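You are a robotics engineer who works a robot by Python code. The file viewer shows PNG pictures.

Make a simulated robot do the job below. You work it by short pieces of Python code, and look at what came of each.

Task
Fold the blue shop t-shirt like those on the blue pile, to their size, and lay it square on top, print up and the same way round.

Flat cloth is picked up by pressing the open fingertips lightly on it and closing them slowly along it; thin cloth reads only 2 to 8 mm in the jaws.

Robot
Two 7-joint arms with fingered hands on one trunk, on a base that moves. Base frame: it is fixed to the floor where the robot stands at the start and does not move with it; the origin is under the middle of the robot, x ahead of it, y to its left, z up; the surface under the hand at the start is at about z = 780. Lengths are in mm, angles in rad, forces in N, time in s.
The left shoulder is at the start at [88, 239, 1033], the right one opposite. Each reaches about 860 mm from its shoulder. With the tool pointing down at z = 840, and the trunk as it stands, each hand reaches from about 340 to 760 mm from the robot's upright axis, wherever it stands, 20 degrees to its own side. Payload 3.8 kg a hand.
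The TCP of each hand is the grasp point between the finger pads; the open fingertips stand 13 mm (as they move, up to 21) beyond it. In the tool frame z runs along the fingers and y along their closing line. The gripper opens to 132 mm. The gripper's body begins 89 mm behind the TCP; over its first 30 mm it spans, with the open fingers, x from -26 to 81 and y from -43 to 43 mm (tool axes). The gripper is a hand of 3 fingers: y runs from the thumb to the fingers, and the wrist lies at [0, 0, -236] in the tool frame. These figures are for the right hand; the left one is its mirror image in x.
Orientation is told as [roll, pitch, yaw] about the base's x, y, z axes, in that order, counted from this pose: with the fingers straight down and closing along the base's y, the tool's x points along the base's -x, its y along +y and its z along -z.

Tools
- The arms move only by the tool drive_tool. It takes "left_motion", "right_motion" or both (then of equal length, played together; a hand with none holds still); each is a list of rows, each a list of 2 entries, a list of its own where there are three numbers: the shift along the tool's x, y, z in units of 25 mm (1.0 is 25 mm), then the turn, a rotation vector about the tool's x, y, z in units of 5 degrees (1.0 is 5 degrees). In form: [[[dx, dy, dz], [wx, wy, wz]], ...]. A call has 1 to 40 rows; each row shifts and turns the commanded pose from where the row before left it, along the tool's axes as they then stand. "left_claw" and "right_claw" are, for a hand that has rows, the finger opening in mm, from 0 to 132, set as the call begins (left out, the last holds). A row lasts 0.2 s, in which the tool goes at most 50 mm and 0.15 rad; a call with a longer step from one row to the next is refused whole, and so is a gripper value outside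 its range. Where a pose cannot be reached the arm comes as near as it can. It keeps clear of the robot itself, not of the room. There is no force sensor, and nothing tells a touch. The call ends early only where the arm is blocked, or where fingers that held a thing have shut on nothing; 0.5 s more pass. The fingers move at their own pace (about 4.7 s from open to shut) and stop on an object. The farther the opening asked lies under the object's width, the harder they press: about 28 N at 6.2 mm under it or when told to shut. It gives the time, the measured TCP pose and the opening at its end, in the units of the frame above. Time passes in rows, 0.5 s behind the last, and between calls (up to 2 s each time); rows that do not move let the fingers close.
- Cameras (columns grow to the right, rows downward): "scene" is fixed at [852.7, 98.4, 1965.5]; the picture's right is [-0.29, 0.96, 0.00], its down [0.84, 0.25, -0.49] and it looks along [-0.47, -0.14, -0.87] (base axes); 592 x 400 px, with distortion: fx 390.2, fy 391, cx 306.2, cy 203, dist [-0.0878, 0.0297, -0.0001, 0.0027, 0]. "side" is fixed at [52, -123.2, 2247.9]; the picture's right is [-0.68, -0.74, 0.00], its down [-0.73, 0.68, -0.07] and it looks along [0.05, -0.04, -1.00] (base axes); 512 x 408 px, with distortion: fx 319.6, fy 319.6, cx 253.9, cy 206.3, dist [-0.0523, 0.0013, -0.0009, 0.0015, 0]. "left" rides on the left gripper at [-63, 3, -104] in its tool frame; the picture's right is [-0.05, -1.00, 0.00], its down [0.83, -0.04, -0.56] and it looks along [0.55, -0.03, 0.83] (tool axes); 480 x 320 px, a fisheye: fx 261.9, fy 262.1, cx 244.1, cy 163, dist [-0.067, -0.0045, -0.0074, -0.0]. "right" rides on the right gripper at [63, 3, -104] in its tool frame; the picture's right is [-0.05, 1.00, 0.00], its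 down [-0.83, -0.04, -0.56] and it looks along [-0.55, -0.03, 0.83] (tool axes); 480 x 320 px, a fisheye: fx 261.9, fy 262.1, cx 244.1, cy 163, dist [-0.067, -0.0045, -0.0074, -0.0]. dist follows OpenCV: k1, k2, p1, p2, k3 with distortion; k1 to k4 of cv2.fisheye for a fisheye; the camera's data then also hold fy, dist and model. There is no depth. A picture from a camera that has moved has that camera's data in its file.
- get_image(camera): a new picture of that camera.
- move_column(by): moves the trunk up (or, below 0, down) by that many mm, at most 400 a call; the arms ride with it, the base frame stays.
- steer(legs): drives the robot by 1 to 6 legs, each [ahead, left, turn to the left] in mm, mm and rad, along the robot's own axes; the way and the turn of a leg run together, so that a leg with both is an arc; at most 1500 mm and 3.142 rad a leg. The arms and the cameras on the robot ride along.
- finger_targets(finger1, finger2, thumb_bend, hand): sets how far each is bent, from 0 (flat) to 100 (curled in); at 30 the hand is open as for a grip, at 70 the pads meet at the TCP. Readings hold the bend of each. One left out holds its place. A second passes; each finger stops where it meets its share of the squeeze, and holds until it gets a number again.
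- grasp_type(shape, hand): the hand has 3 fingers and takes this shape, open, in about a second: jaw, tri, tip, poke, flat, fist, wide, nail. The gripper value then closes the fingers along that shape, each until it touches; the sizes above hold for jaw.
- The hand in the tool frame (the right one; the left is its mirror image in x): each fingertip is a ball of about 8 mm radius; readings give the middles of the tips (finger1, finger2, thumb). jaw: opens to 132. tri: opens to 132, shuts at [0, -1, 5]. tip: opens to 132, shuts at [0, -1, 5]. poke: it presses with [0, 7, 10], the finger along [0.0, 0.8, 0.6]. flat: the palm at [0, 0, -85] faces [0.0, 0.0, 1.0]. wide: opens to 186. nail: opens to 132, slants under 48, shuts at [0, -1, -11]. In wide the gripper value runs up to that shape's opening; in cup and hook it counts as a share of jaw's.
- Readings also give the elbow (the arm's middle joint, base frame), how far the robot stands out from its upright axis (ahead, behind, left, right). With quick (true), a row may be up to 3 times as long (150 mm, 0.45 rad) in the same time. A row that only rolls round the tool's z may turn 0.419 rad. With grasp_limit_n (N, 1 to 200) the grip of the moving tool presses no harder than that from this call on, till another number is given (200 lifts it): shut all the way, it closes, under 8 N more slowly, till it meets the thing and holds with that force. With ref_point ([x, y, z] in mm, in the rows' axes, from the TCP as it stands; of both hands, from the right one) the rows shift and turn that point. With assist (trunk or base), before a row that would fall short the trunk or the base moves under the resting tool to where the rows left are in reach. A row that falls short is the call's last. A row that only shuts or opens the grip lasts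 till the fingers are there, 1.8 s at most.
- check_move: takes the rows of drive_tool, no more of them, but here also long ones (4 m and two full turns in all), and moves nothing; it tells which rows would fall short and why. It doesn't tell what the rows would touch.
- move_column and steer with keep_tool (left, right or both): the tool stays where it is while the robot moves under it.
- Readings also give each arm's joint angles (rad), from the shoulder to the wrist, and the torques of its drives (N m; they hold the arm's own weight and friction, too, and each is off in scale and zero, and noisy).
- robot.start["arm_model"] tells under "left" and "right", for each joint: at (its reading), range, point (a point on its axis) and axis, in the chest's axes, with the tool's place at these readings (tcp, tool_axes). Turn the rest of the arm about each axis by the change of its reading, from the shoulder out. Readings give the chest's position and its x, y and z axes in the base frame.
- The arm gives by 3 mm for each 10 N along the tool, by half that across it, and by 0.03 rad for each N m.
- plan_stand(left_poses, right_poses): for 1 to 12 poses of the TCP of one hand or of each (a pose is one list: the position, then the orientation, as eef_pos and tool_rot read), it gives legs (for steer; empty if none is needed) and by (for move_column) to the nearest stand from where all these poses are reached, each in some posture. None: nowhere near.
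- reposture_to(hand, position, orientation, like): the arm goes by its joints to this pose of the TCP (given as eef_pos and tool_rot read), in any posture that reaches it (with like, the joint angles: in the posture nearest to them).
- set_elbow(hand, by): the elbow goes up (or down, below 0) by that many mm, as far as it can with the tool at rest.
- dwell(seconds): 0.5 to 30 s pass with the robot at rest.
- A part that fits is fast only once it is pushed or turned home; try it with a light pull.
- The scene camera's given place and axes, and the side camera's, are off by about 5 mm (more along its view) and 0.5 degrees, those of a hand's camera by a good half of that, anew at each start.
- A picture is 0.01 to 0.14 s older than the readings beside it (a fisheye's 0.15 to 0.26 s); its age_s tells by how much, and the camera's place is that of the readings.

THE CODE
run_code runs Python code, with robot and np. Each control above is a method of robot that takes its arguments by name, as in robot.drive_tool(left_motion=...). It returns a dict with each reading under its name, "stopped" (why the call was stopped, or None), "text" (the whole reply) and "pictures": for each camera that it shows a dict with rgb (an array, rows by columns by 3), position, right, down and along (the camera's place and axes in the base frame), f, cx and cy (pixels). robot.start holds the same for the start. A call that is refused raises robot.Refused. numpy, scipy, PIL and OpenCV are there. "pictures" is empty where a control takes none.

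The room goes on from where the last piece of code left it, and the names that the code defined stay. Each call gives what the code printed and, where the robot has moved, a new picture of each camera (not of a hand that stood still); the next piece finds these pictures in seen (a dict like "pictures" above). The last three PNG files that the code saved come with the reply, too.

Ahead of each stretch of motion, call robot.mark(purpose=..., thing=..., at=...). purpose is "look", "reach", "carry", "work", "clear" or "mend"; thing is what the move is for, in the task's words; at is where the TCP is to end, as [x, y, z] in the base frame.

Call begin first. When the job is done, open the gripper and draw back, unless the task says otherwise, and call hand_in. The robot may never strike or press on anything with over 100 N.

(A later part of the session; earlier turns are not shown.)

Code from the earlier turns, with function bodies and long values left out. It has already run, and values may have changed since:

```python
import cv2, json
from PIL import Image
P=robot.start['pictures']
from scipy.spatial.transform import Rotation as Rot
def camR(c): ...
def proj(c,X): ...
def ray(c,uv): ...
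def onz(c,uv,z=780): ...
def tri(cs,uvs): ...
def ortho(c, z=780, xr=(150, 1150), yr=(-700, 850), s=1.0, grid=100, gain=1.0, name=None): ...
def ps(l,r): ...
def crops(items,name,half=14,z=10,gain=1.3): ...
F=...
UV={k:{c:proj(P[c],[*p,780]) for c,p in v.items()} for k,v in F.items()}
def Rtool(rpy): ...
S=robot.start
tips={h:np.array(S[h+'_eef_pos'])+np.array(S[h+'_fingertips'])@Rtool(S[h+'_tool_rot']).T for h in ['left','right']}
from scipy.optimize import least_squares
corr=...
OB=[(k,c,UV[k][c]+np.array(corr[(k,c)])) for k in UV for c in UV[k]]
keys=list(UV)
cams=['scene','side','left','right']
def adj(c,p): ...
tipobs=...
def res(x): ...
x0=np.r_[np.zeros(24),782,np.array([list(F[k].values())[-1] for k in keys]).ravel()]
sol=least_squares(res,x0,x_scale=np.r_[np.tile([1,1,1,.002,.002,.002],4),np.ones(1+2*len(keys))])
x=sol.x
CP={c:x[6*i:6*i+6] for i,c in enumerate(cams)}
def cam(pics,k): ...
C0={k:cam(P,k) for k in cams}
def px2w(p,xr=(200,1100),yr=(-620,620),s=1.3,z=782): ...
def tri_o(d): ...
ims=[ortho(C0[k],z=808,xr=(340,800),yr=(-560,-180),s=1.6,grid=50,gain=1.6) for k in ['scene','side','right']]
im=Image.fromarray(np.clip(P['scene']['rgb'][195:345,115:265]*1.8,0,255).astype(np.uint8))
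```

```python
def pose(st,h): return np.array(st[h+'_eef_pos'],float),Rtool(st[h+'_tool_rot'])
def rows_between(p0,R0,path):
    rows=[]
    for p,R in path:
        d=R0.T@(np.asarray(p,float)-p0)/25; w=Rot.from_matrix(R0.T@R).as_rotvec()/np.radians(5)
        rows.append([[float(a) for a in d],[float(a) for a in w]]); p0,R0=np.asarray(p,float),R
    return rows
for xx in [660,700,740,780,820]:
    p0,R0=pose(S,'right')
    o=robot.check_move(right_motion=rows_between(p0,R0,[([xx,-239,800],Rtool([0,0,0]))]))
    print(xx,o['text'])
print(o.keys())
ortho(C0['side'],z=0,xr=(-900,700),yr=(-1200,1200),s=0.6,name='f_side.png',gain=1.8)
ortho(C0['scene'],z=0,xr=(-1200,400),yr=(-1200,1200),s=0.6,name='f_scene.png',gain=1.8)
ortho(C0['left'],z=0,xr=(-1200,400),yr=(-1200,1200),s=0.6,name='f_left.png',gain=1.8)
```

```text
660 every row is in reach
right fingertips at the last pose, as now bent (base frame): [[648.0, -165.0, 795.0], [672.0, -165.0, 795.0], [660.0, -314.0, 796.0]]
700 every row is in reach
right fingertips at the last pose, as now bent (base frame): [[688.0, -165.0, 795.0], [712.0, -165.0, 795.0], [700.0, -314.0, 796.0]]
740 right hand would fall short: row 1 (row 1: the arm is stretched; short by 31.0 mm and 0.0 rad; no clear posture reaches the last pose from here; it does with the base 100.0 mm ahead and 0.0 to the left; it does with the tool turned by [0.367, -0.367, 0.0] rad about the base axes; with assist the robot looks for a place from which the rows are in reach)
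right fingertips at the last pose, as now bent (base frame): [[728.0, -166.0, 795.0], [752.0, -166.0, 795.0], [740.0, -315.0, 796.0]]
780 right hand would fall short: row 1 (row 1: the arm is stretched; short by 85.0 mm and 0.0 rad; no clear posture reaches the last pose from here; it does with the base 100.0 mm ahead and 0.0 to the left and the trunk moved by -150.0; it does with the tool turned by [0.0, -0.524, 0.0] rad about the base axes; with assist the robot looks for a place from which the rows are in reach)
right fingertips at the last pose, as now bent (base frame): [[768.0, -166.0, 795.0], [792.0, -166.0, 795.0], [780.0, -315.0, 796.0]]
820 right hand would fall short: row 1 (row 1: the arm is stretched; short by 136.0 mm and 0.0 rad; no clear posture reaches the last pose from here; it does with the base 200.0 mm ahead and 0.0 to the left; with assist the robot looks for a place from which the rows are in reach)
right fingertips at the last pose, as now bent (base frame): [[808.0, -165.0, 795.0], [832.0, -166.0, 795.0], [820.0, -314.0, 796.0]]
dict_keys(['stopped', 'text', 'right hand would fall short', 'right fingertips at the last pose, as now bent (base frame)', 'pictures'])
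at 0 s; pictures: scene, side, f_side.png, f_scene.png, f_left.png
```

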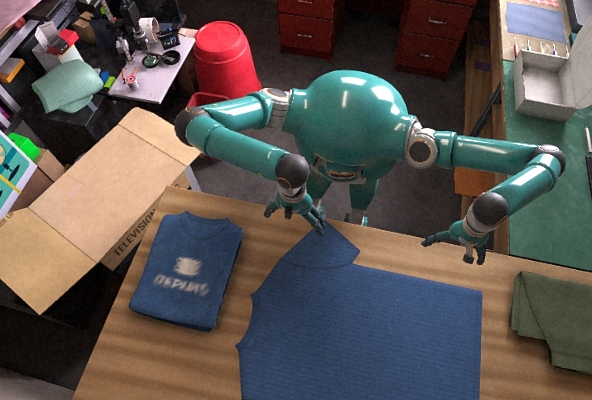

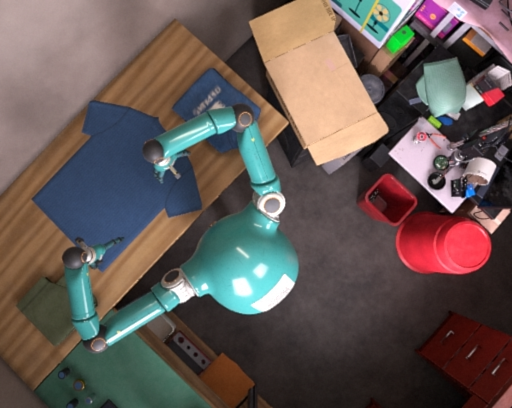

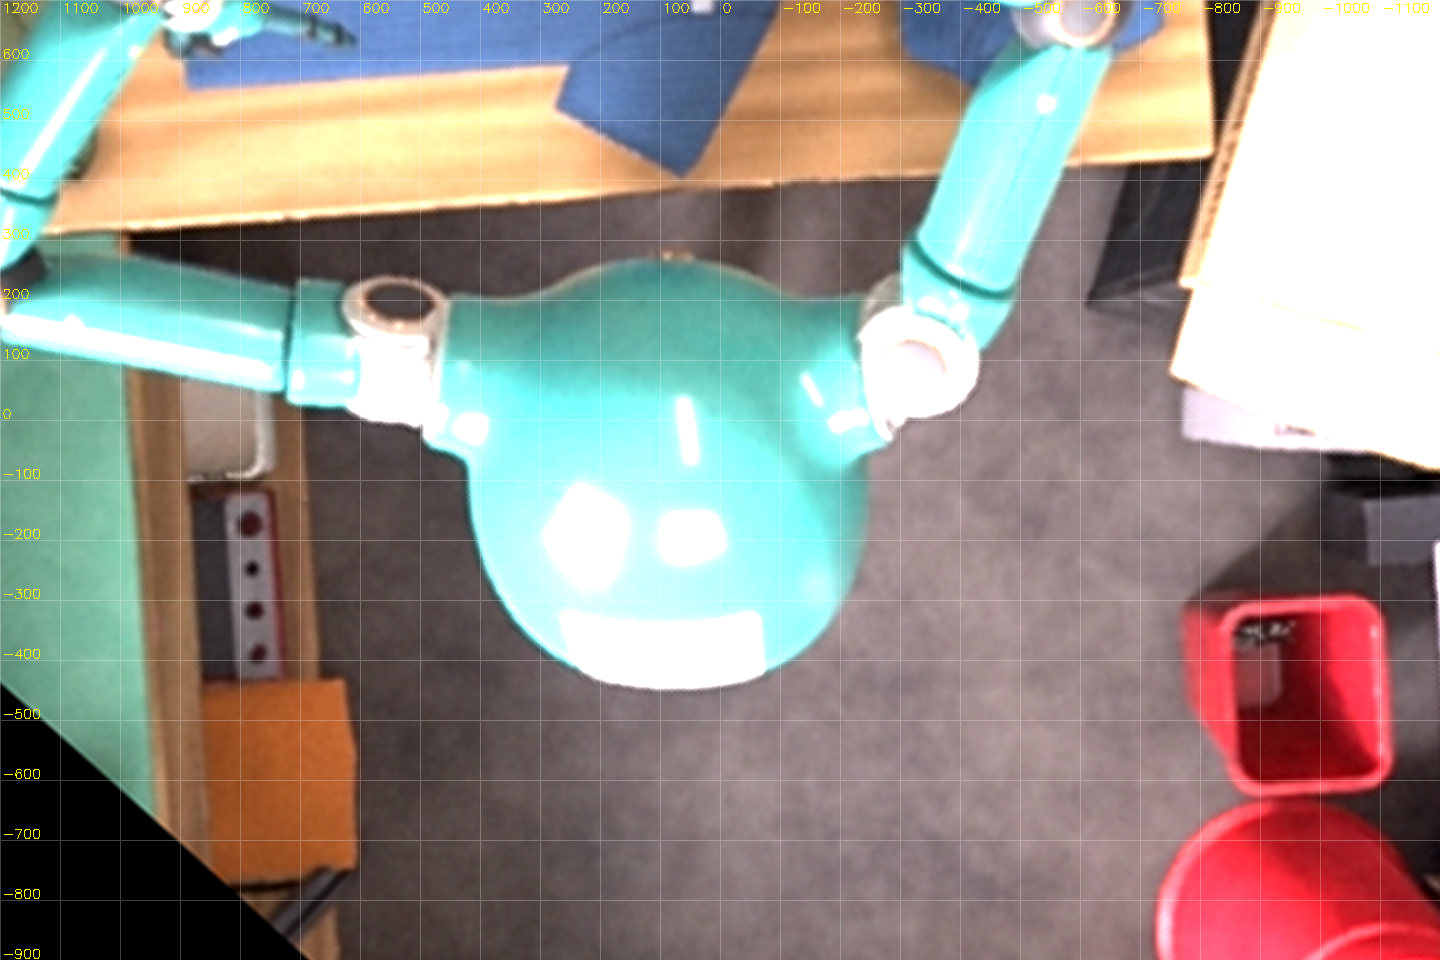

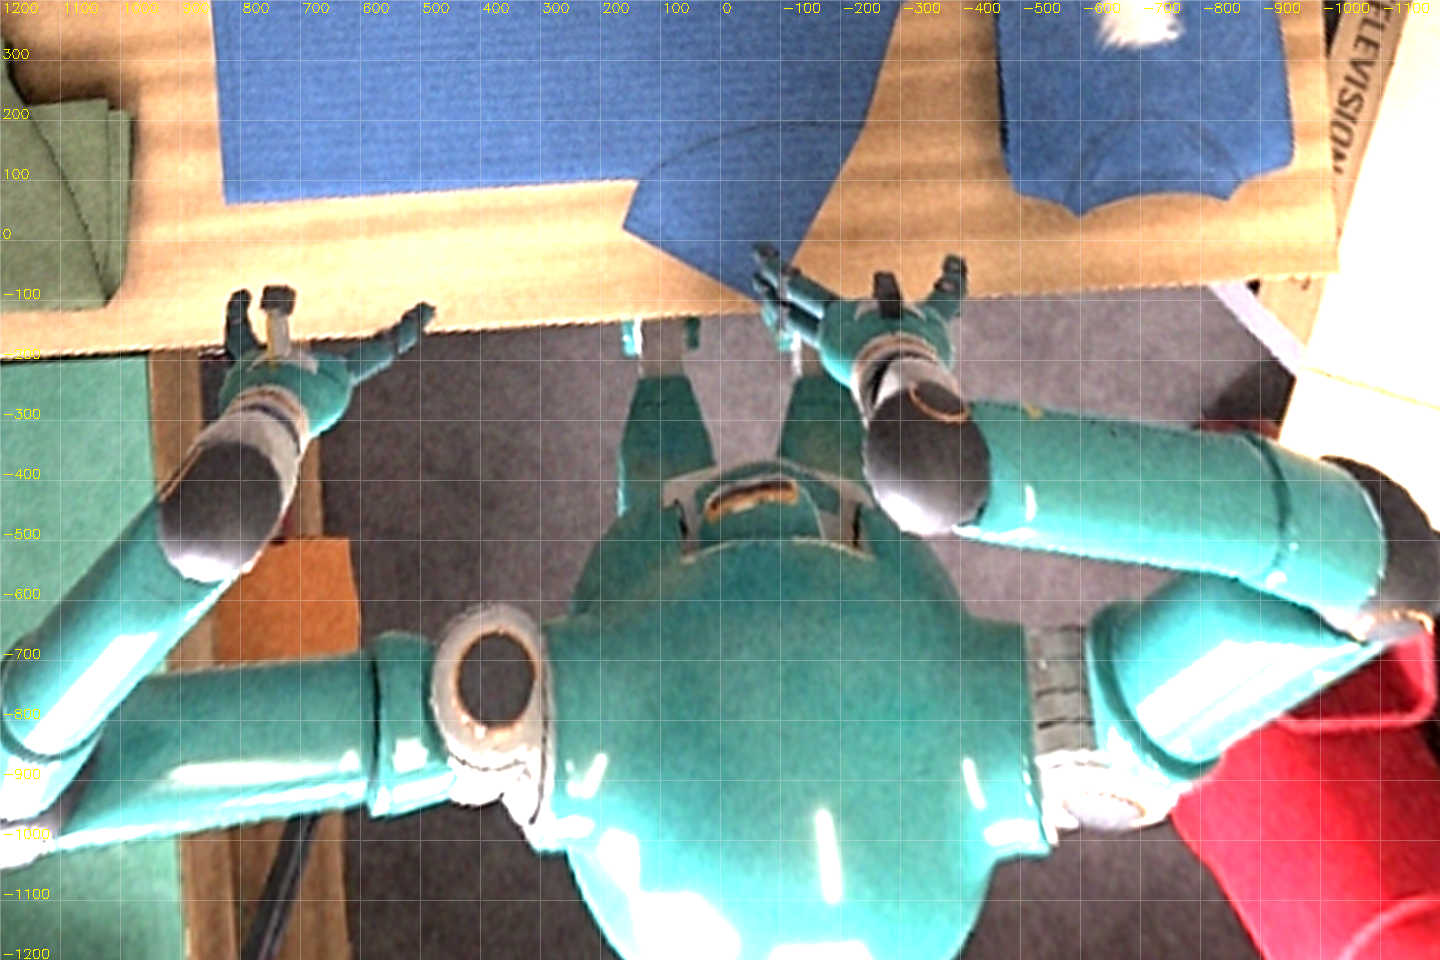

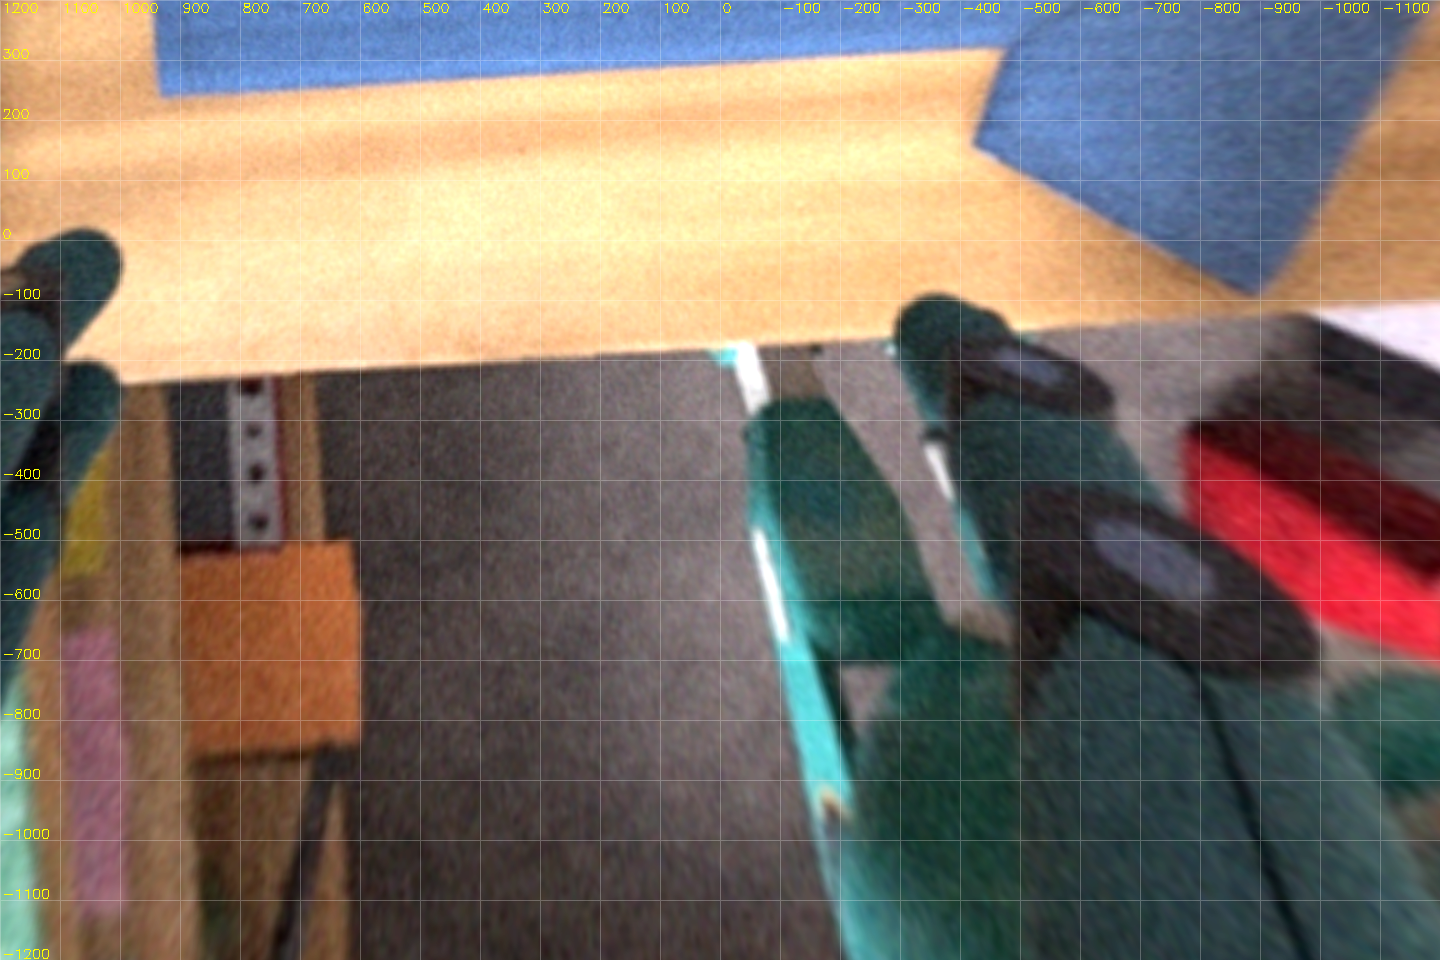

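```python
from scipy.spatial.transform import Slerp
from scipy.interpolate import PchipInterpolator
ST=dict(S)
def upd(o):
    for k,v in o.items():
        if k!='pictures': ST[k]=v
    return o
def Rz(a): return Rot.from_euler('z',a).as_matrix()
def RT(yaw,tilt=0,about=None):
    # yaw of the hand; tilt>0: wrist leans toward the 'about' heading (default tool +y, the two-finger side)
    R=Rtool([0,0,yaw]); a=(yaw+np.pi/2) if about is None else about
    return Rot.from_rotvec(tilt*np.array([-np.sin(a),np.cos(a),0])).as_matrix()@R
class Fr:
    def __init__(s,O,yaw): s.O=np.array(O,float); s.yaw=yaw; s.u=np.array([np.cos(yaw),np.sin(yaw)]); s.v=np.array([-np.sin(yaw),np.cos(yaw)])
    def w(s,u,v,z): return np.r_[s.O+u*s.u+v*s.v,z]
    def l(s,p): d=np.asarray(p,float)[:2]-s.O; return np.round([d@s.u,d@s.v],1)
SH=Fr((670,-150),np.radians(3.75))
def emu(stand,pR):
    b=ST['robot x, y, heading']; Q=Rz(b[2]-stand[2]); p,R=pR
    return Q@(np.asarray(p,float)-[stand[0],stand[1],0])+[b[0],b[1],0],Q@R
def chk(stand=None,**paths):
    kw={}
    for h,pa in paths.items():
        if stand is not None: pa=[emu(stand,q) for q in pa]
        kw[h+'_motion']=rows_between(*pose(ST,h),pa)
    o=robot.check_move(**kw)
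    return '\n'.join(l for l in o['text'].split('\n') if 'fingertips' not in l)
for k,p in dict(A=(377,537),B=(402,122),C=(354,139),D=(279,-2),E=(593,-155),F=(747,-145),G=(950,180),H=(872,570),J=(900,155),T=(1040,50)).items(): print(k,SH.l(p))
yw=SH.yaw-np.pi/2; d=205
for stand in [(-110,280,.065),(-150,280,.065),(-80,300,.065)]:
    Rr=[(SH.w(-345,178,860),RT(yw)),(SH.w(-345,178,795),RT(yw)),(SH.w(-330-d,178,870),RT(yw)),(SH.w(-260-d,178,940),RT(yw,.1)),(SH.w(-136-d,178,975),RT(yw,.3))]
    Ll=[(SH.w(-230,680,860),RT(yw)),(SH.w(-230,680,795),RT(yw)),(SH.w(-222-d,680,825),RT(yw)),(SH.w(-190-d,680,850),RT(yw,.1)),(SH.w(-136-d,680,865),RT(yw,.3))]
    print(stand,chk(stand,left=Ll,right=Rr))
for stand in [(0,290,.065),(90,290,.065)]:
    Rr=[(SH.w(-136-d,178,975),RT(yw,.3)),(SH.w(0-d,178,920),RT(yw,.5)),(SH.w(70-d,178,810),RT(yw,.7)),(SH.w(200-d,178,860),RT(yw,.3)),(SH.w(350-d,178,800),RT(yw))]
    Ll=[(SH.w(-136-d,680,865),RT(yw,.3)),(SH.w(-80-d,680,840),RT(yw,.5)),(SH.w(-55-d,680,810),RT(yw,.7)),(SH.w(100-d,680,860),RT(yw,.3)),(SH.w(230-d,680,800),RT(yw))]
    print(stand,chk(stand,left=Ll,right=Rr))
```

```text
A [-247.4  704.7]
B [-249.6  288.9]
C [-296.4  309. ]
D [-380.5  173.3]
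E [-77.2   0. ]
F [77.2 -0. ]
G [301. 311.]
H [248.7 705.2]
J [249.5 289.3]
T [382.3 175.4]
(-110, 280, 0.065) left hand would fall short: row 3 (row 3: joint 4 at its end (1 is at the shoulder); short by 18.0 mm and 0.0 rad; another posture of the arm reaches the last pose; with assist the robot looks for a place from which the rows are in reach)
right hand would fall short: row 3, 4 (row 3: joint 4 at its end (1 is at the shoulder); short by 129.0 mm and 0.0 rad; another posture of the arm reaches the last pose; with assist the robot looks for a place from which the rows are in reach)
(-150, 280, 0.065) right hand would fall short: row 3, 4 (row 3: joint 1, 4 at its end (1 is at the shoulder); short by 76.0 mm and 0.0 rad; another posture of the arm reaches the last pose; with assist the robot looks for a place from which the rows are in reach)
(-80, 300, 0.065) left hand would fall short: row 3, 4 (row 3: joint 4 at its end (1 is at the shoulder); short by 46.0 mm and 0.0 rad; another posture of the arm reaches the last pose; with assist the robot looks for a place from which the rows are in reach)
right hand would fall short: row 3, 4 (row 3: joint 1, 3, 4 at its end (1 is at the shoulder); short by 149.0 mm and 0.0 rad; another posture of the arm reaches the last pose; with assist the robot looks for a place from which the rows are in reach)
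(0, 290, 0.065) right hand would fall short: row 5 (row 5: the arm is stretched; short by 140.0 mm and 0.262 rad; no clear posture reaches the last pose from here; it does with the base 100.0 mm ahead and 0.0 to the left and the trunk moved by -150.0; it does with the tool turned by [0.0, -0.524, 0.0] rad about the base axes; with assist the robot looks for a place from which the rows are in reach)
(90, 290, 0.065) left hand would fall short: row 1, 5 (row 1: joint 4 at its end (1 is at the shoulder); short by 49.0 mm and 0.279 rad; another posture of the arm reaches the last pose; with assist the robot looks for a place from which the rows are in reach)
at 0 s; pictures: scene, side
```

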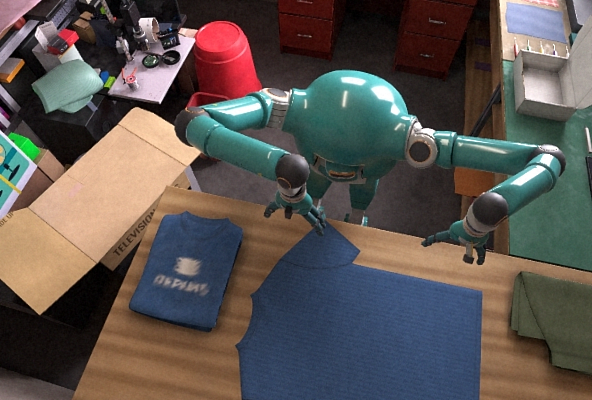

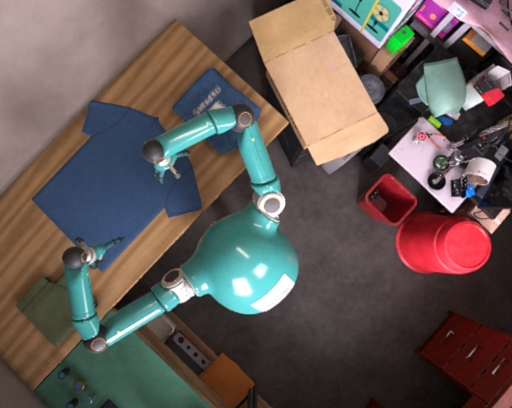

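```python
d=215
for z in [760,900,1050]:
    print(z,np.round(onz(C0['scene'],[(517,112),(568,121),(524,100),(575,108),(591,100),(591,15),(568,55),(514,62)],z)[:,:2]).tolist())
stand=(-240,285,.065)
Rr=[(SH.w(-345,178,860),RT(yw)),(SH.w(-345,178,795),RT(yw)),(SH.w(-330-d,178,870),RT(yw)),(SH.w(-260-d,178,940),RT(yw)),(SH.w(-136-d,178,975),RT(yw)),(SH.w(0-d,178,930),RT(yw))]
Ll=[(SH.w(-230,680,860),RT(yw)),(SH.w(-230,680,795),RT(yw)),(SH.w(-222-d,680,825),RT(yw)),(SH.w(-190-d,680,850),RT(yw,.1)),(SH.w(-136-d,680,865),RT(yw,.3)),(SH.w(-85-d,680,850),RT(yw,.55))]
print(stand,chk(stand,left=Ll,right=Rr))
stand=(85,285,.065)
Rr=[(SH.w(0-d,178,930),RT(yw)),(SH.w(75-d,178,810),RT(yw,.6)),(SH.w(200-d,178,860),RT(yw,.3)),(SH.w(350-d,178,800),RT(yw))]
Ll=[(SH.w(-85-d,680,850),RT(yw,.55)),(SH.w(-55-d,680,810),RT(yw,.7)),(SH.w(100-d,680,860),RT(yw,.3)),(SH.w(230-d,680,800),RT(yw))]
print(stand,chk(stand,left=Ll,right=Rr))
```

```text
760 [[-442.0, 635.0], [-460.0, 848.0], [-522.0, 664.0], [-546.0, 881.0], [-618.0, 954.0], [-1250.0, 1004.0], [-888.0, 869.0], [-752.0, 618.0]]
900 [[-291.0, 573.0], [-307.0, 761.0], [-362.0, 599.0], [-383.0, 791.0], [-446.0, 855.0], [-1005.0, 899.0], [-685.0, 780.0], [-565.0, 558.0]]
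1050 [[-129.0, 507.0], [-143.0, 668.0], [-190.0, 529.0], [-208.0, 693.0], [-263.0, 749.0], [-743.0, 787.0], [-468.0, 684.0], [-365.0, 493.0]]
(-240, 285, 0.065) every row is in reach
(85, 285, 0.065) every row is in reach
at 0 s; pictures: scene, side
```

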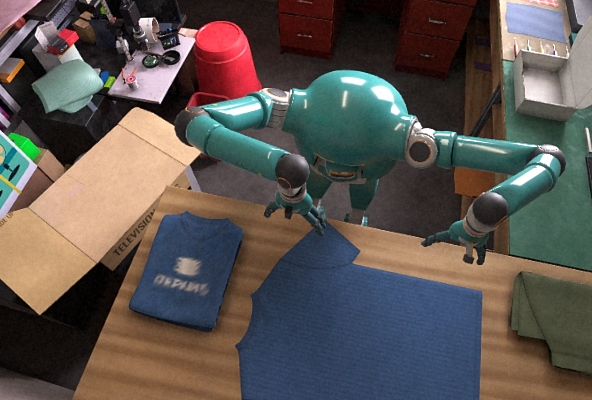

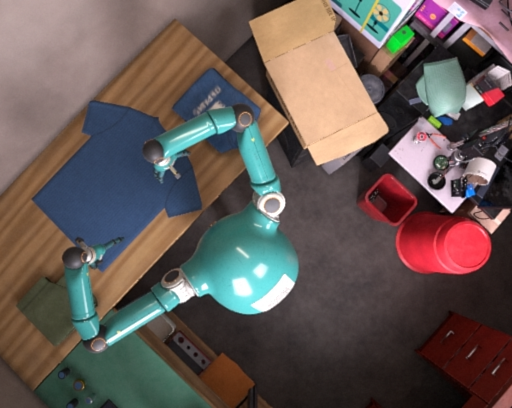

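```python
def brief(o):
    print('stopped:',o.get('stopped'),'t',o.get('time_s'),'base',o.get('robot x, y, heading'),'chest',o.get('chest position'))
    for h in ['left','right']:
        if h+'_eef_pos' in o: print(h,o[h+'_eef_pos'],o[h+'_tool_rot'],'open',o[h+'_opening'],'tips',o[h+'_fingertips'],'\n   q',o[h+'_joint angles'],'tau',o[h+'_joint torques'],'elbow',o[h+'_elbow'])
def leg_to(x,y,a):
    b=ST['robot x, y, heading']; t=a-b[2]; dd=Rz(-(b[2]+t/2))@[x-b[0],y-b[1],0]
    k=1 if abs(t)<1e-6 else (t/2)/np.sin(t/2)
    return [float(dd[0]*k),float(dd[1]*k),float(t)]
CMD={}
def sync(hs=('left','right')):
    for h in hs: CMD[h]=pose(ST,h)
def smooth(way,n,ease=True,ts=None):
    # way: list of (p,R) incl. start; gives n poses along a smooth curve
    Pp=np.array([w[0] for w in way],float); R0=way[0][1]
    Rs=Rot.from_matrix([w[1] for w in way])
    if ts is None:
        dl=np.linalg.norm(np.diff(Pp,axis=0),axis=1); da=(Rs[:-1].inv()*Rs[1:]).magnitude()*250
        ts=np.r_[0,np.cumsum(np.maximum(np.maximum(dl,da),1e-3))]
    ts=np.asarray(ts,float); ts=ts/ts[-1]
    s=np.arange(1,n+1)/n
    if ease: s=s-0.7*np.sin(2*np.pi*s)/(2*np.pi)
    s=np.clip(s,0,1)
    return list(zip(PchipInterpolator(ts,Pp)(s),Slerp(ts,Rs)(s).as_matrix()))
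def play(left=None,right=None,lc=None,rc=None,check=True,quiet=False,**kw):
    a={}
    for h,pa,c in [('left',left,lc),('right',right,rc)]:
        if pa is not None: a[h+'_motion']=rows_between(*CMD[h],pa)
    if check:
        t=robot.check_move(**a)['text']
        if 'every row is in reach' not in t: raise RuntimeError(t)
    if lc is not None: a['left_claw']=lc
    if rc is not None: a['right_claw']=rc
    o=upd(robot.drive_tool(**a,**kw))
    for h,pa in [('left',left),('right',right)]:
        if pa is not None:
            CMD[h]=(np.asarray(pa[-1][0],float),pa[-1][1])
            print(h,'meas-cmd',np.round(np.array(o[h+'_eef_pos'])-CMD[h][0],1),np.round(Rot.from_matrix(pose(o,h)[1]@CMD[h][1].T).as_rotvec(),3))
    if not quiet or o['stopped']: brief(o)
    return o
gL=SH.w(-238,680,850); gR=SH.w(-343,178,850)
robot.mark(purpose='reach',thing='blue t-shirt (near hem corner and near sleeve)',at=gR.tolist())
o=upd(robot.steer(legs=[leg_to(-240,278,.065)])); brief(o); sync()
```

```text
stopped: None t 3.4 base [-229.1, 283.0, 0.059] chest [-181.3, 284.4, 1042.0]
left [126.1, 674.3, 1004.4] [0.0, -0.009, 0.059] open 131.9 tips [[-12.8, 74.0, 5.1], [12.4, 74.8, 4.7], [0.1, -75.0, 3.9]] 
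   q [1.164, 1.976, -0.168, 2.028, -1.044, 1.806, -0.876] tau [7.0, 6.54, 4.24, -3.89, 0.0, -0.02, -0.08] elbow [-120.1, 822.9, 1154.9]
right [210.9, 250.6, 1049.1] [0.002, 0.003, 0.054] open 131.9 tips [[11.4, 73.4, 5.4], [-12.5, 74.0, 4.4], [-0.2, -73.9, 4.1]] 
   q [2.59, 0.981, -1.414, 1.721, 2.147, -1.705, -0.227] tau [19.34, 2.43, 4.64, -2.44, 0.04, 0.37, -0.21] elbow [137.1, -34.0, 1229.0]
at 3 s; pictures: scene, right, left, side
```

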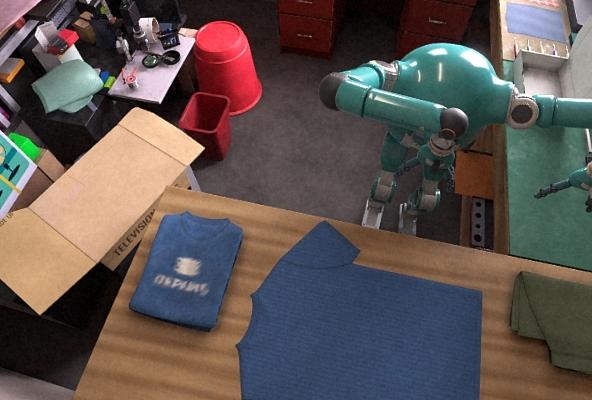

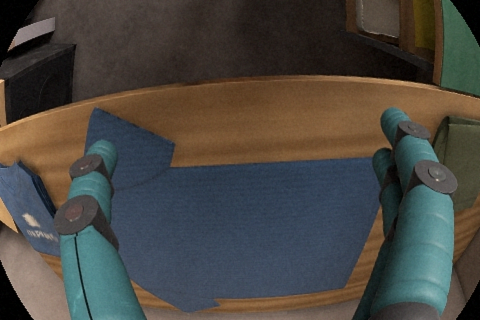

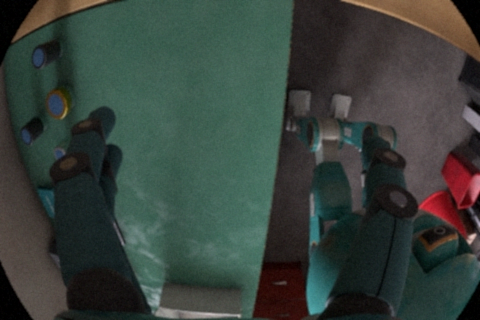

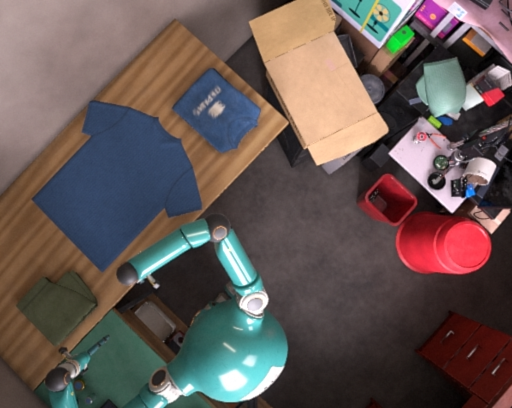

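```python
REF={k:dict(v) for k,v in seen.items()}
ortho(cam(seen,'right'),z=782,xr=(200,1100),yr=(-620,620),s=1.0,name='o_right.png',gain=1.3)
n=16
L=smooth([CMD['left'],(gL+[-40,20,70],RT(yw+.25)),(gL,RT(yw))],n)
R=smooth([CMD['right'],(gR+[-15,40,70],RT(yw+.25)),(gR,RT(yw))],n)
o=play(L,R,lc=50,rc=50)
```

```text
Traceback (most recent call last):
  File "code11", line 7, in <module>
    o=play(L,R,lc=50,rc=50)
  File "code10", line 34, in play
    o=upd(robot.drive_tool(**a,**kw))
          ~~~~~~~~~~~~~~~~^^^^^^^^^^
Refused: row 7 steps farther than a row can; nothing moved
at 3 s; pictures: scene, side, o_right.png
```

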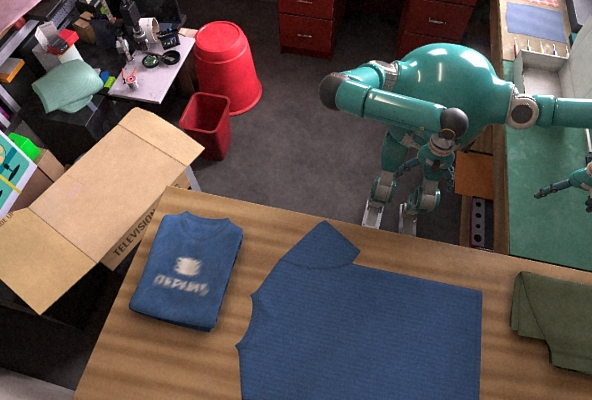

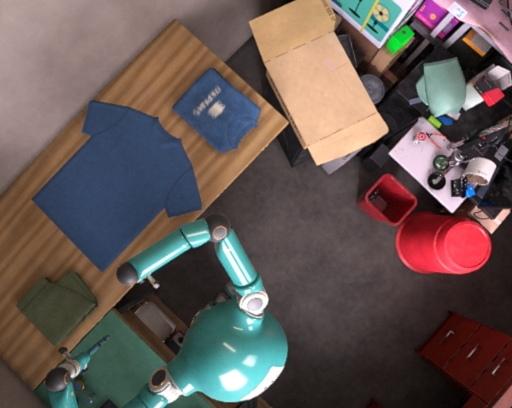

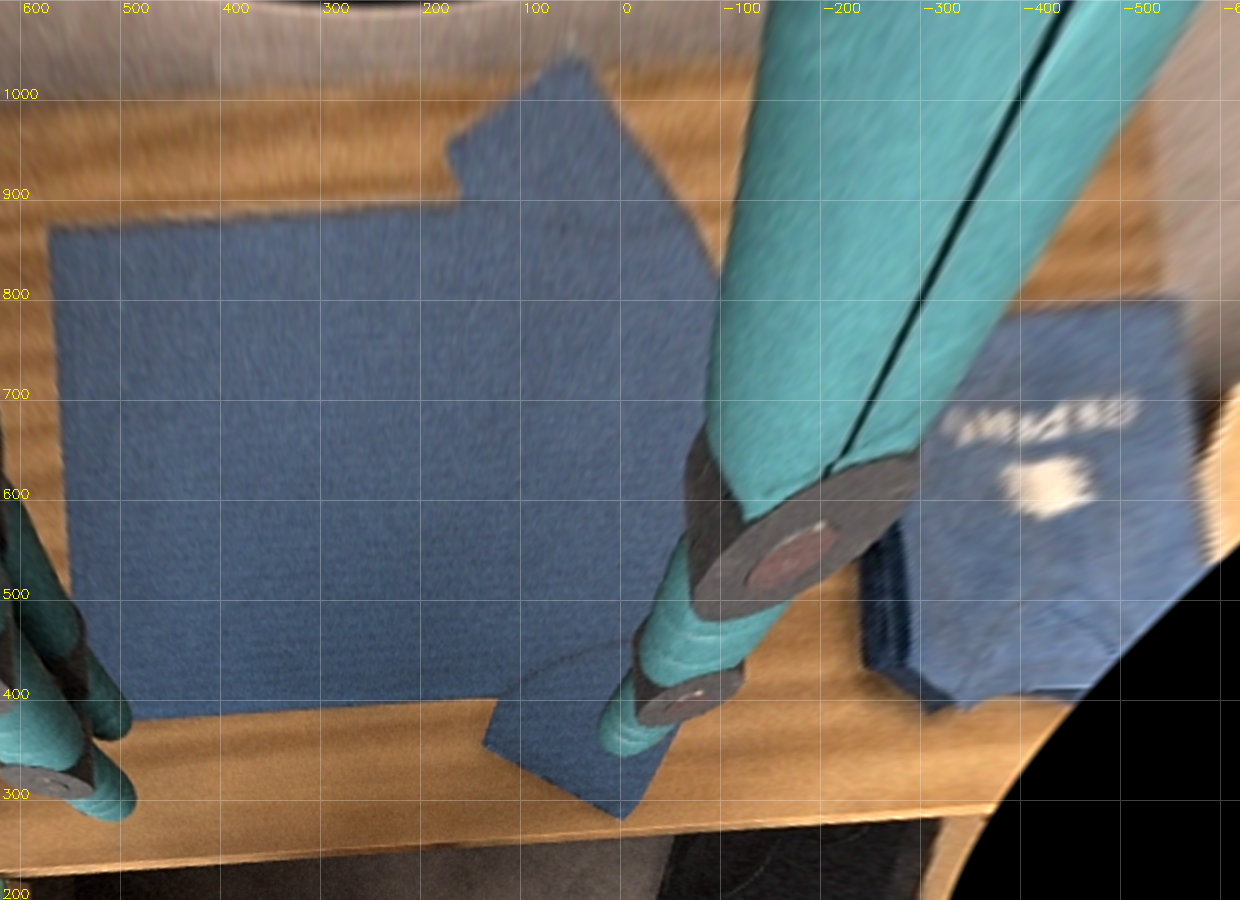

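```python
n=20
L=smooth([CMD['left'],(gL+[-40,20,70],RT(yw+.25)),(gL,RT(yw))],n)
R=smooth([CMD['right'],(gR+[-15,40,70],RT(yw+.25)),(gR,RT(yw))],n)
o=play(L,R,lc=50,rc=50)
def tipsw(h,st=None):
    st=st or ST; p,R=pose(st,h); return p+np.array(st[h+'_fingertips'])@R.T
def handview(pics,name,z=782,half=110,s=3.5,hs=('left','right')):
    ims=[]
    for h in hs:
        p=ST[h+'_eef_pos']; xr=(int(p[0]-half),int(p[0]+half)); yr=(int(p[1]-half),int(p[1]+half))
        im=ortho(cam(pics,h),z=z,xr=xr,yr=yr,s=s,grid=50,gain=1.5)
        for t in tipsw(h): cv2.circle(im,(int((yr[1]-t[1])*s),int((xr[1]-t[0])*s)),int(8*s),(255,0,0),1)
        ims.append(im)
    Image.fromarray(np.hstack(ims)).save(name)
def grab(*ks): return {k:robot.get_image(camera=k)['pictures'][k] for k in ks}
pic=grab('left','right'); handview(pic,'hv.png')
```

```text
left meas-cmd [-0.1  0.2  0. ] [0.005 0.002 0.002]
right meas-cmd [-0.3 -0.1 -0.7] [-0.003  0.002  0.001]
stopped: None t 7.9 base [-229.2, 283.1, 0.059] chest [-181.3, 284.3, 1042.3]
left [387.9, 513.2, 850.0] [-0.002, 0.005, -1.503] open 50.0 tips [[-11.8, 32.9, 5.5], [12.7, 33.1, 5.1], [-0.1, -34.1, 4.2]] 
   q [1.927, 0.953, -1.15, 1.25, -1.588, 1.682, -2.403] tau [23.33, 3.56, 4.73, -0.49, 0.03, 0.0, -0.05] elbow [138.0, 673.1, 1055.0]
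right [315.8, 5.1, 849.3] [-0.002, -0.003, -1.504] open 49.3 tips [[12.2, 32.5, 5.4], [-11.8, 33.7, 5.0], [-0.4, -33.4, 4.2]] 
   q [2.265, 1.456, -1.784, 1.758, 1.84, -1.354, 0.703] tau [18.03, 2.09, 4.76, -0.74, 0.02, 0.37, -0.18] elbow [86.8, -177.2, 1143.1]
at 8 s; pictures: scene, right, left, side, hv.png
```

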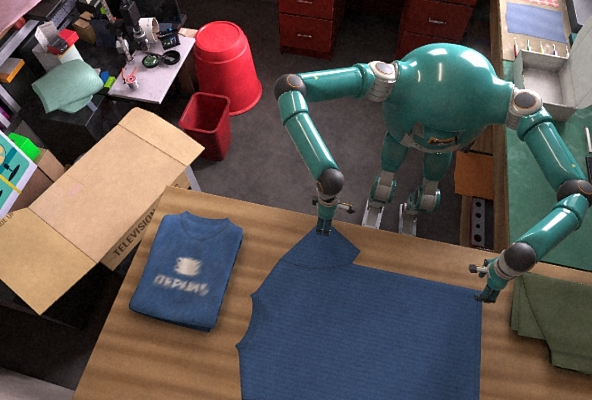

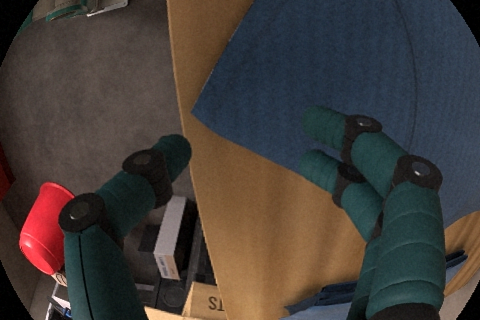

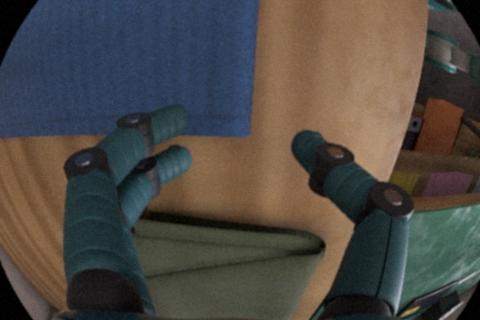

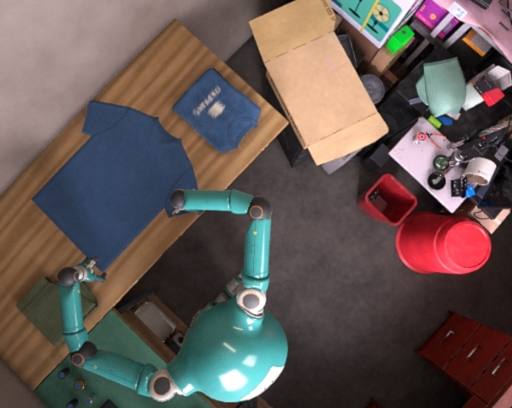

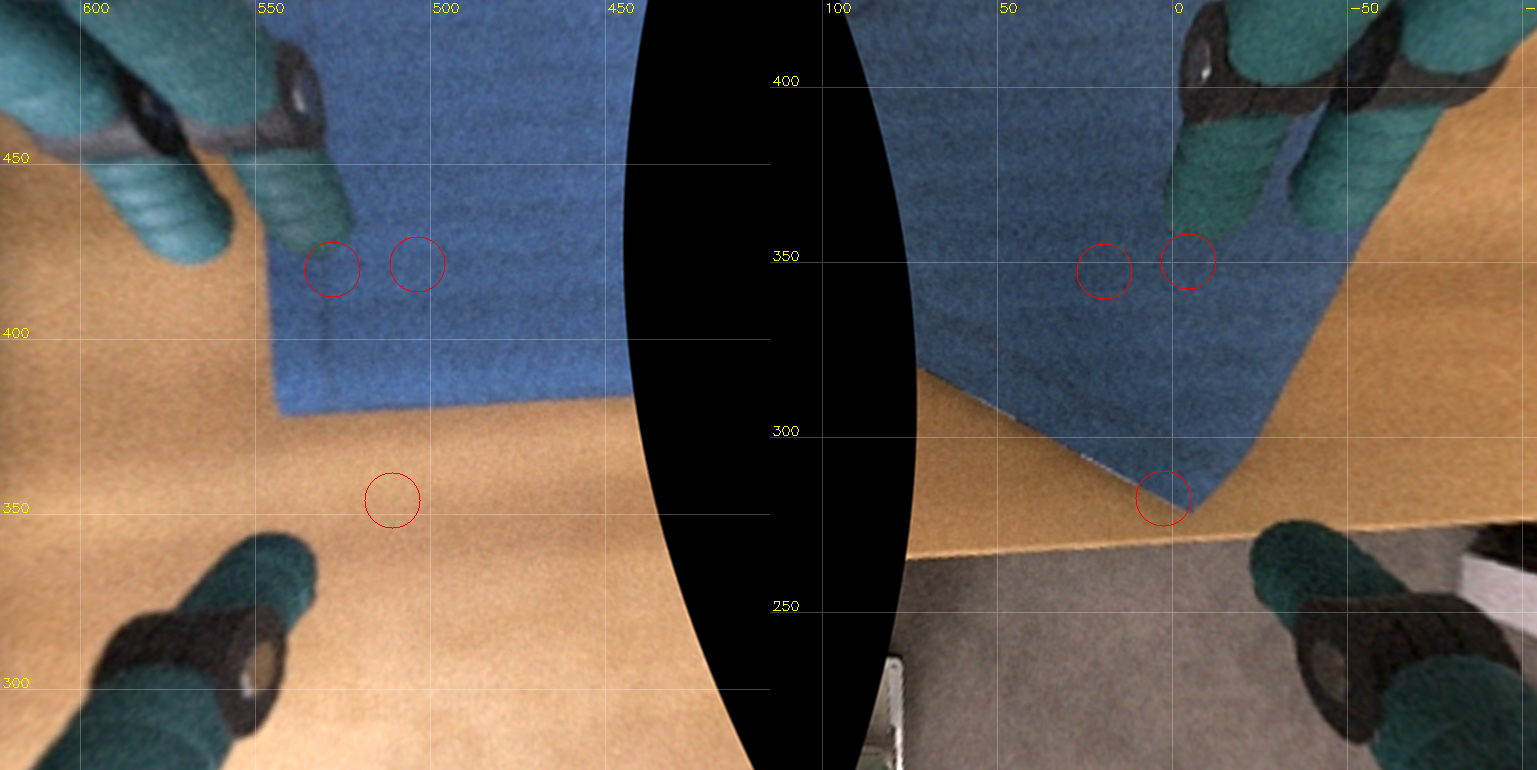

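```python
def drawtips(c,st,h,z=3,gain=1.8):
    im=cv2.resize(np.clip(c['rgb']*gain,0,255).astype(np.uint8),None,fx=z,fy=z,interpolation=cv2.INTER_CUBIC)
    for t in tipsw(h,st):
        a=t-c['position']; a/=np.linalg.norm(a); e1=np.cross(a,[0.3,0.5,1]); e1/=np.linalg.norm(e1); e2=np.cross(a,e1)
        th=np.linspace(0,2*np.pi,40); uv=proj(c,t+8*(np.outer(np.cos(th),e1)+np.outer(np.sin(th),e2)))
        cv2.polylines(im,[np.int32((uv+.5)*z-.5)],True,(255,0,0),1)
    return im[70*z:210*z,50*z:430*z]
Image.fromarray(np.vstack([drawtips(cam(pic,h),ST,h,4) for h in ['left','right']])).save('t1.png')
Image.fromarray(np.vstack([drawtips(C0[h],S,h,4) for h in ['left','right']])).save('t2.png')
HOV={'pic':pic,'st':dict(ST)}
```

```text
at 8 s; pictures: t1.png, t2.png
```

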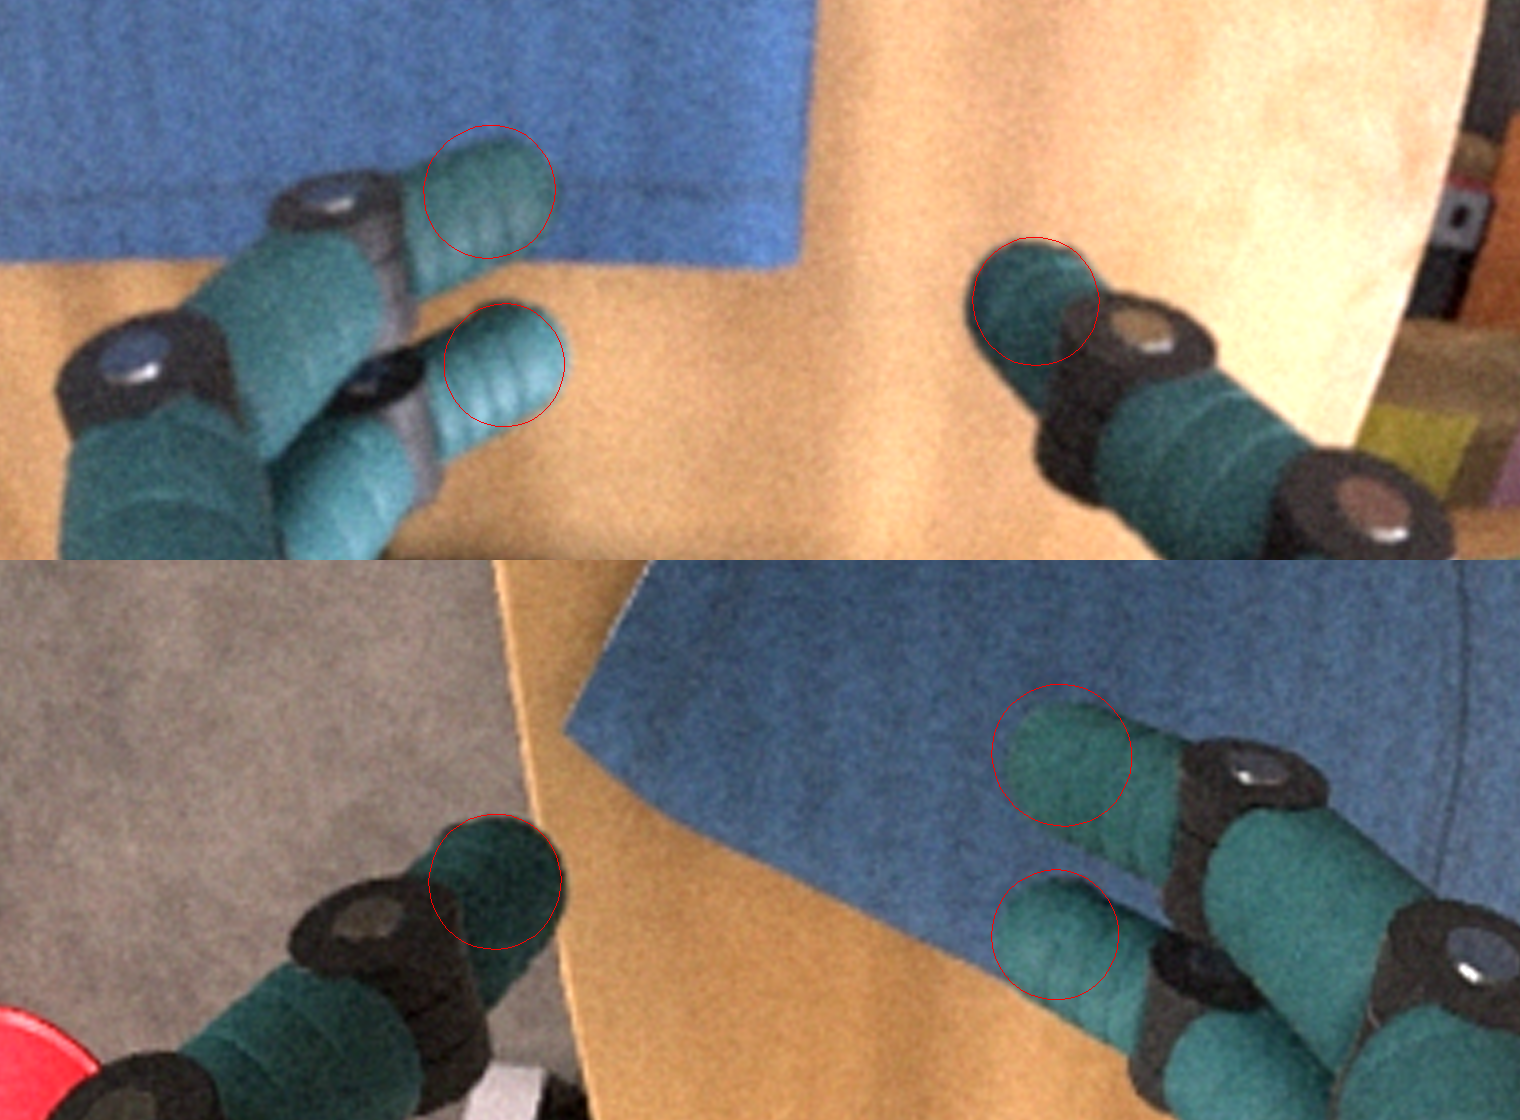

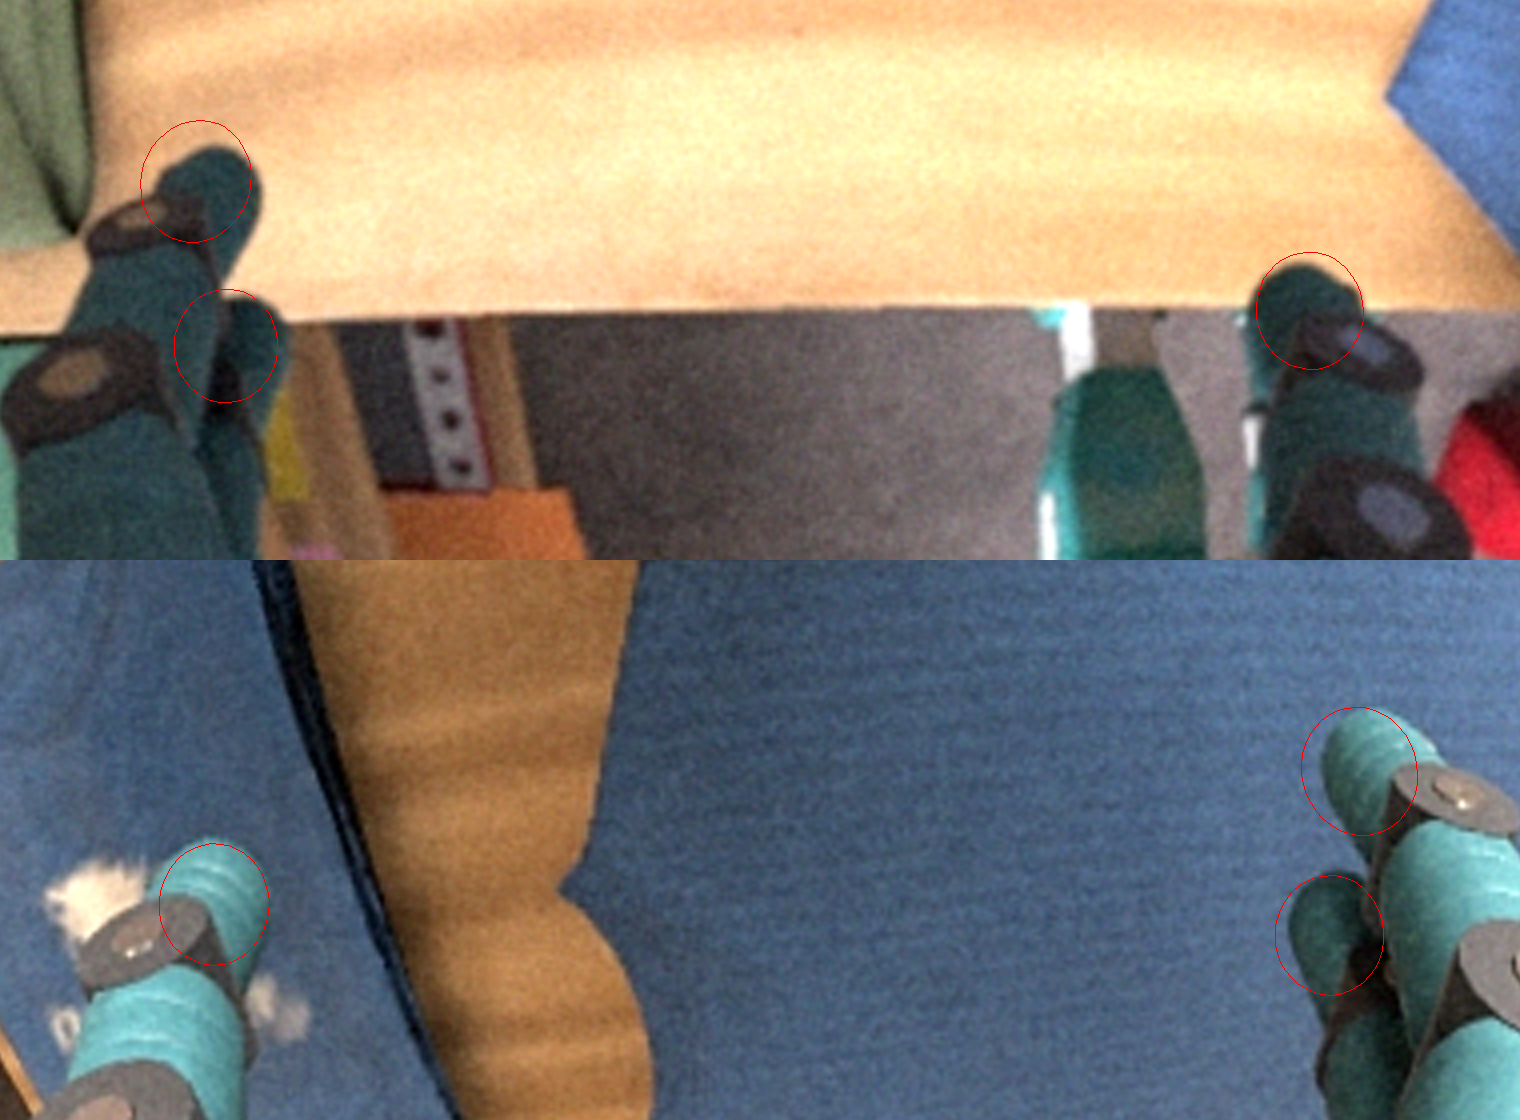

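```python
gL=np.array([392,514,804.]); gR=np.array([324,3,804.])
robot.mark(purpose='reach',thing='blue t-shirt (near hem corner and near sleeve)',at=[324,3,793])
o=play(smooth([CMD['left'],(gL,RT(yw))],5),smooth([CMD['right'],(gR,RT(yw))],5))
pic=grab('left','right')
its=[]
for h,X in [('left',[378,543,782]),('right',[278,-5,782])]:
    for pc in [HOV['pic'],pic]:
        c=cam(pc,h); its.append((h,c,proj(c,X)))
crops(its,'cr.png',half=20,z=8,gain=1.6)
```

```text
left meas-cmd [ 0.6 -0.3 -0.2] [0.005 0.002 0.002]
right meas-cmd [ 0.1  0.1 -0.1] [-0.003  0.002  0.001]
stopped: None t 9.1 base [-229.2, 283.1, 0.057] chest [-181.1, 284.3, 1042.2]
left [392.6, 513.7, 803.8] [-0.002, 0.005, -1.503] open 50.0 tips [[-11.8, 32.9, 5.5], [12.7, 33.1, 5.1], [-0.1, -34.1, 4.2]] 
   q [1.862, 0.927, -1.171, 1.23, -1.627, 1.604, -2.416] tau [23.69, 3.21, 4.83, -0.39, -0.01, -0.01, -0.07] elbow [139.0, 671.2, 1033.0]
right [324.1, 3.1, 803.9] [-0.002, -0.003, -1.504] open 49.3 tips [[12.2, 32.5, 5.4], [-11.8, 33.7, 5.0], [-0.4, -33.4, 4.2]] 
   q [2.169, 1.415, -1.792, 1.728, 1.792, -1.264, 0.698] tau [19.03, 2.73, 5.0, -0.68, -0.04, 0.47, -0.21] elbow [99.0, -171.9, 1125.9]
at 9 s; pictures: scene, right, left, side, cr.png
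```

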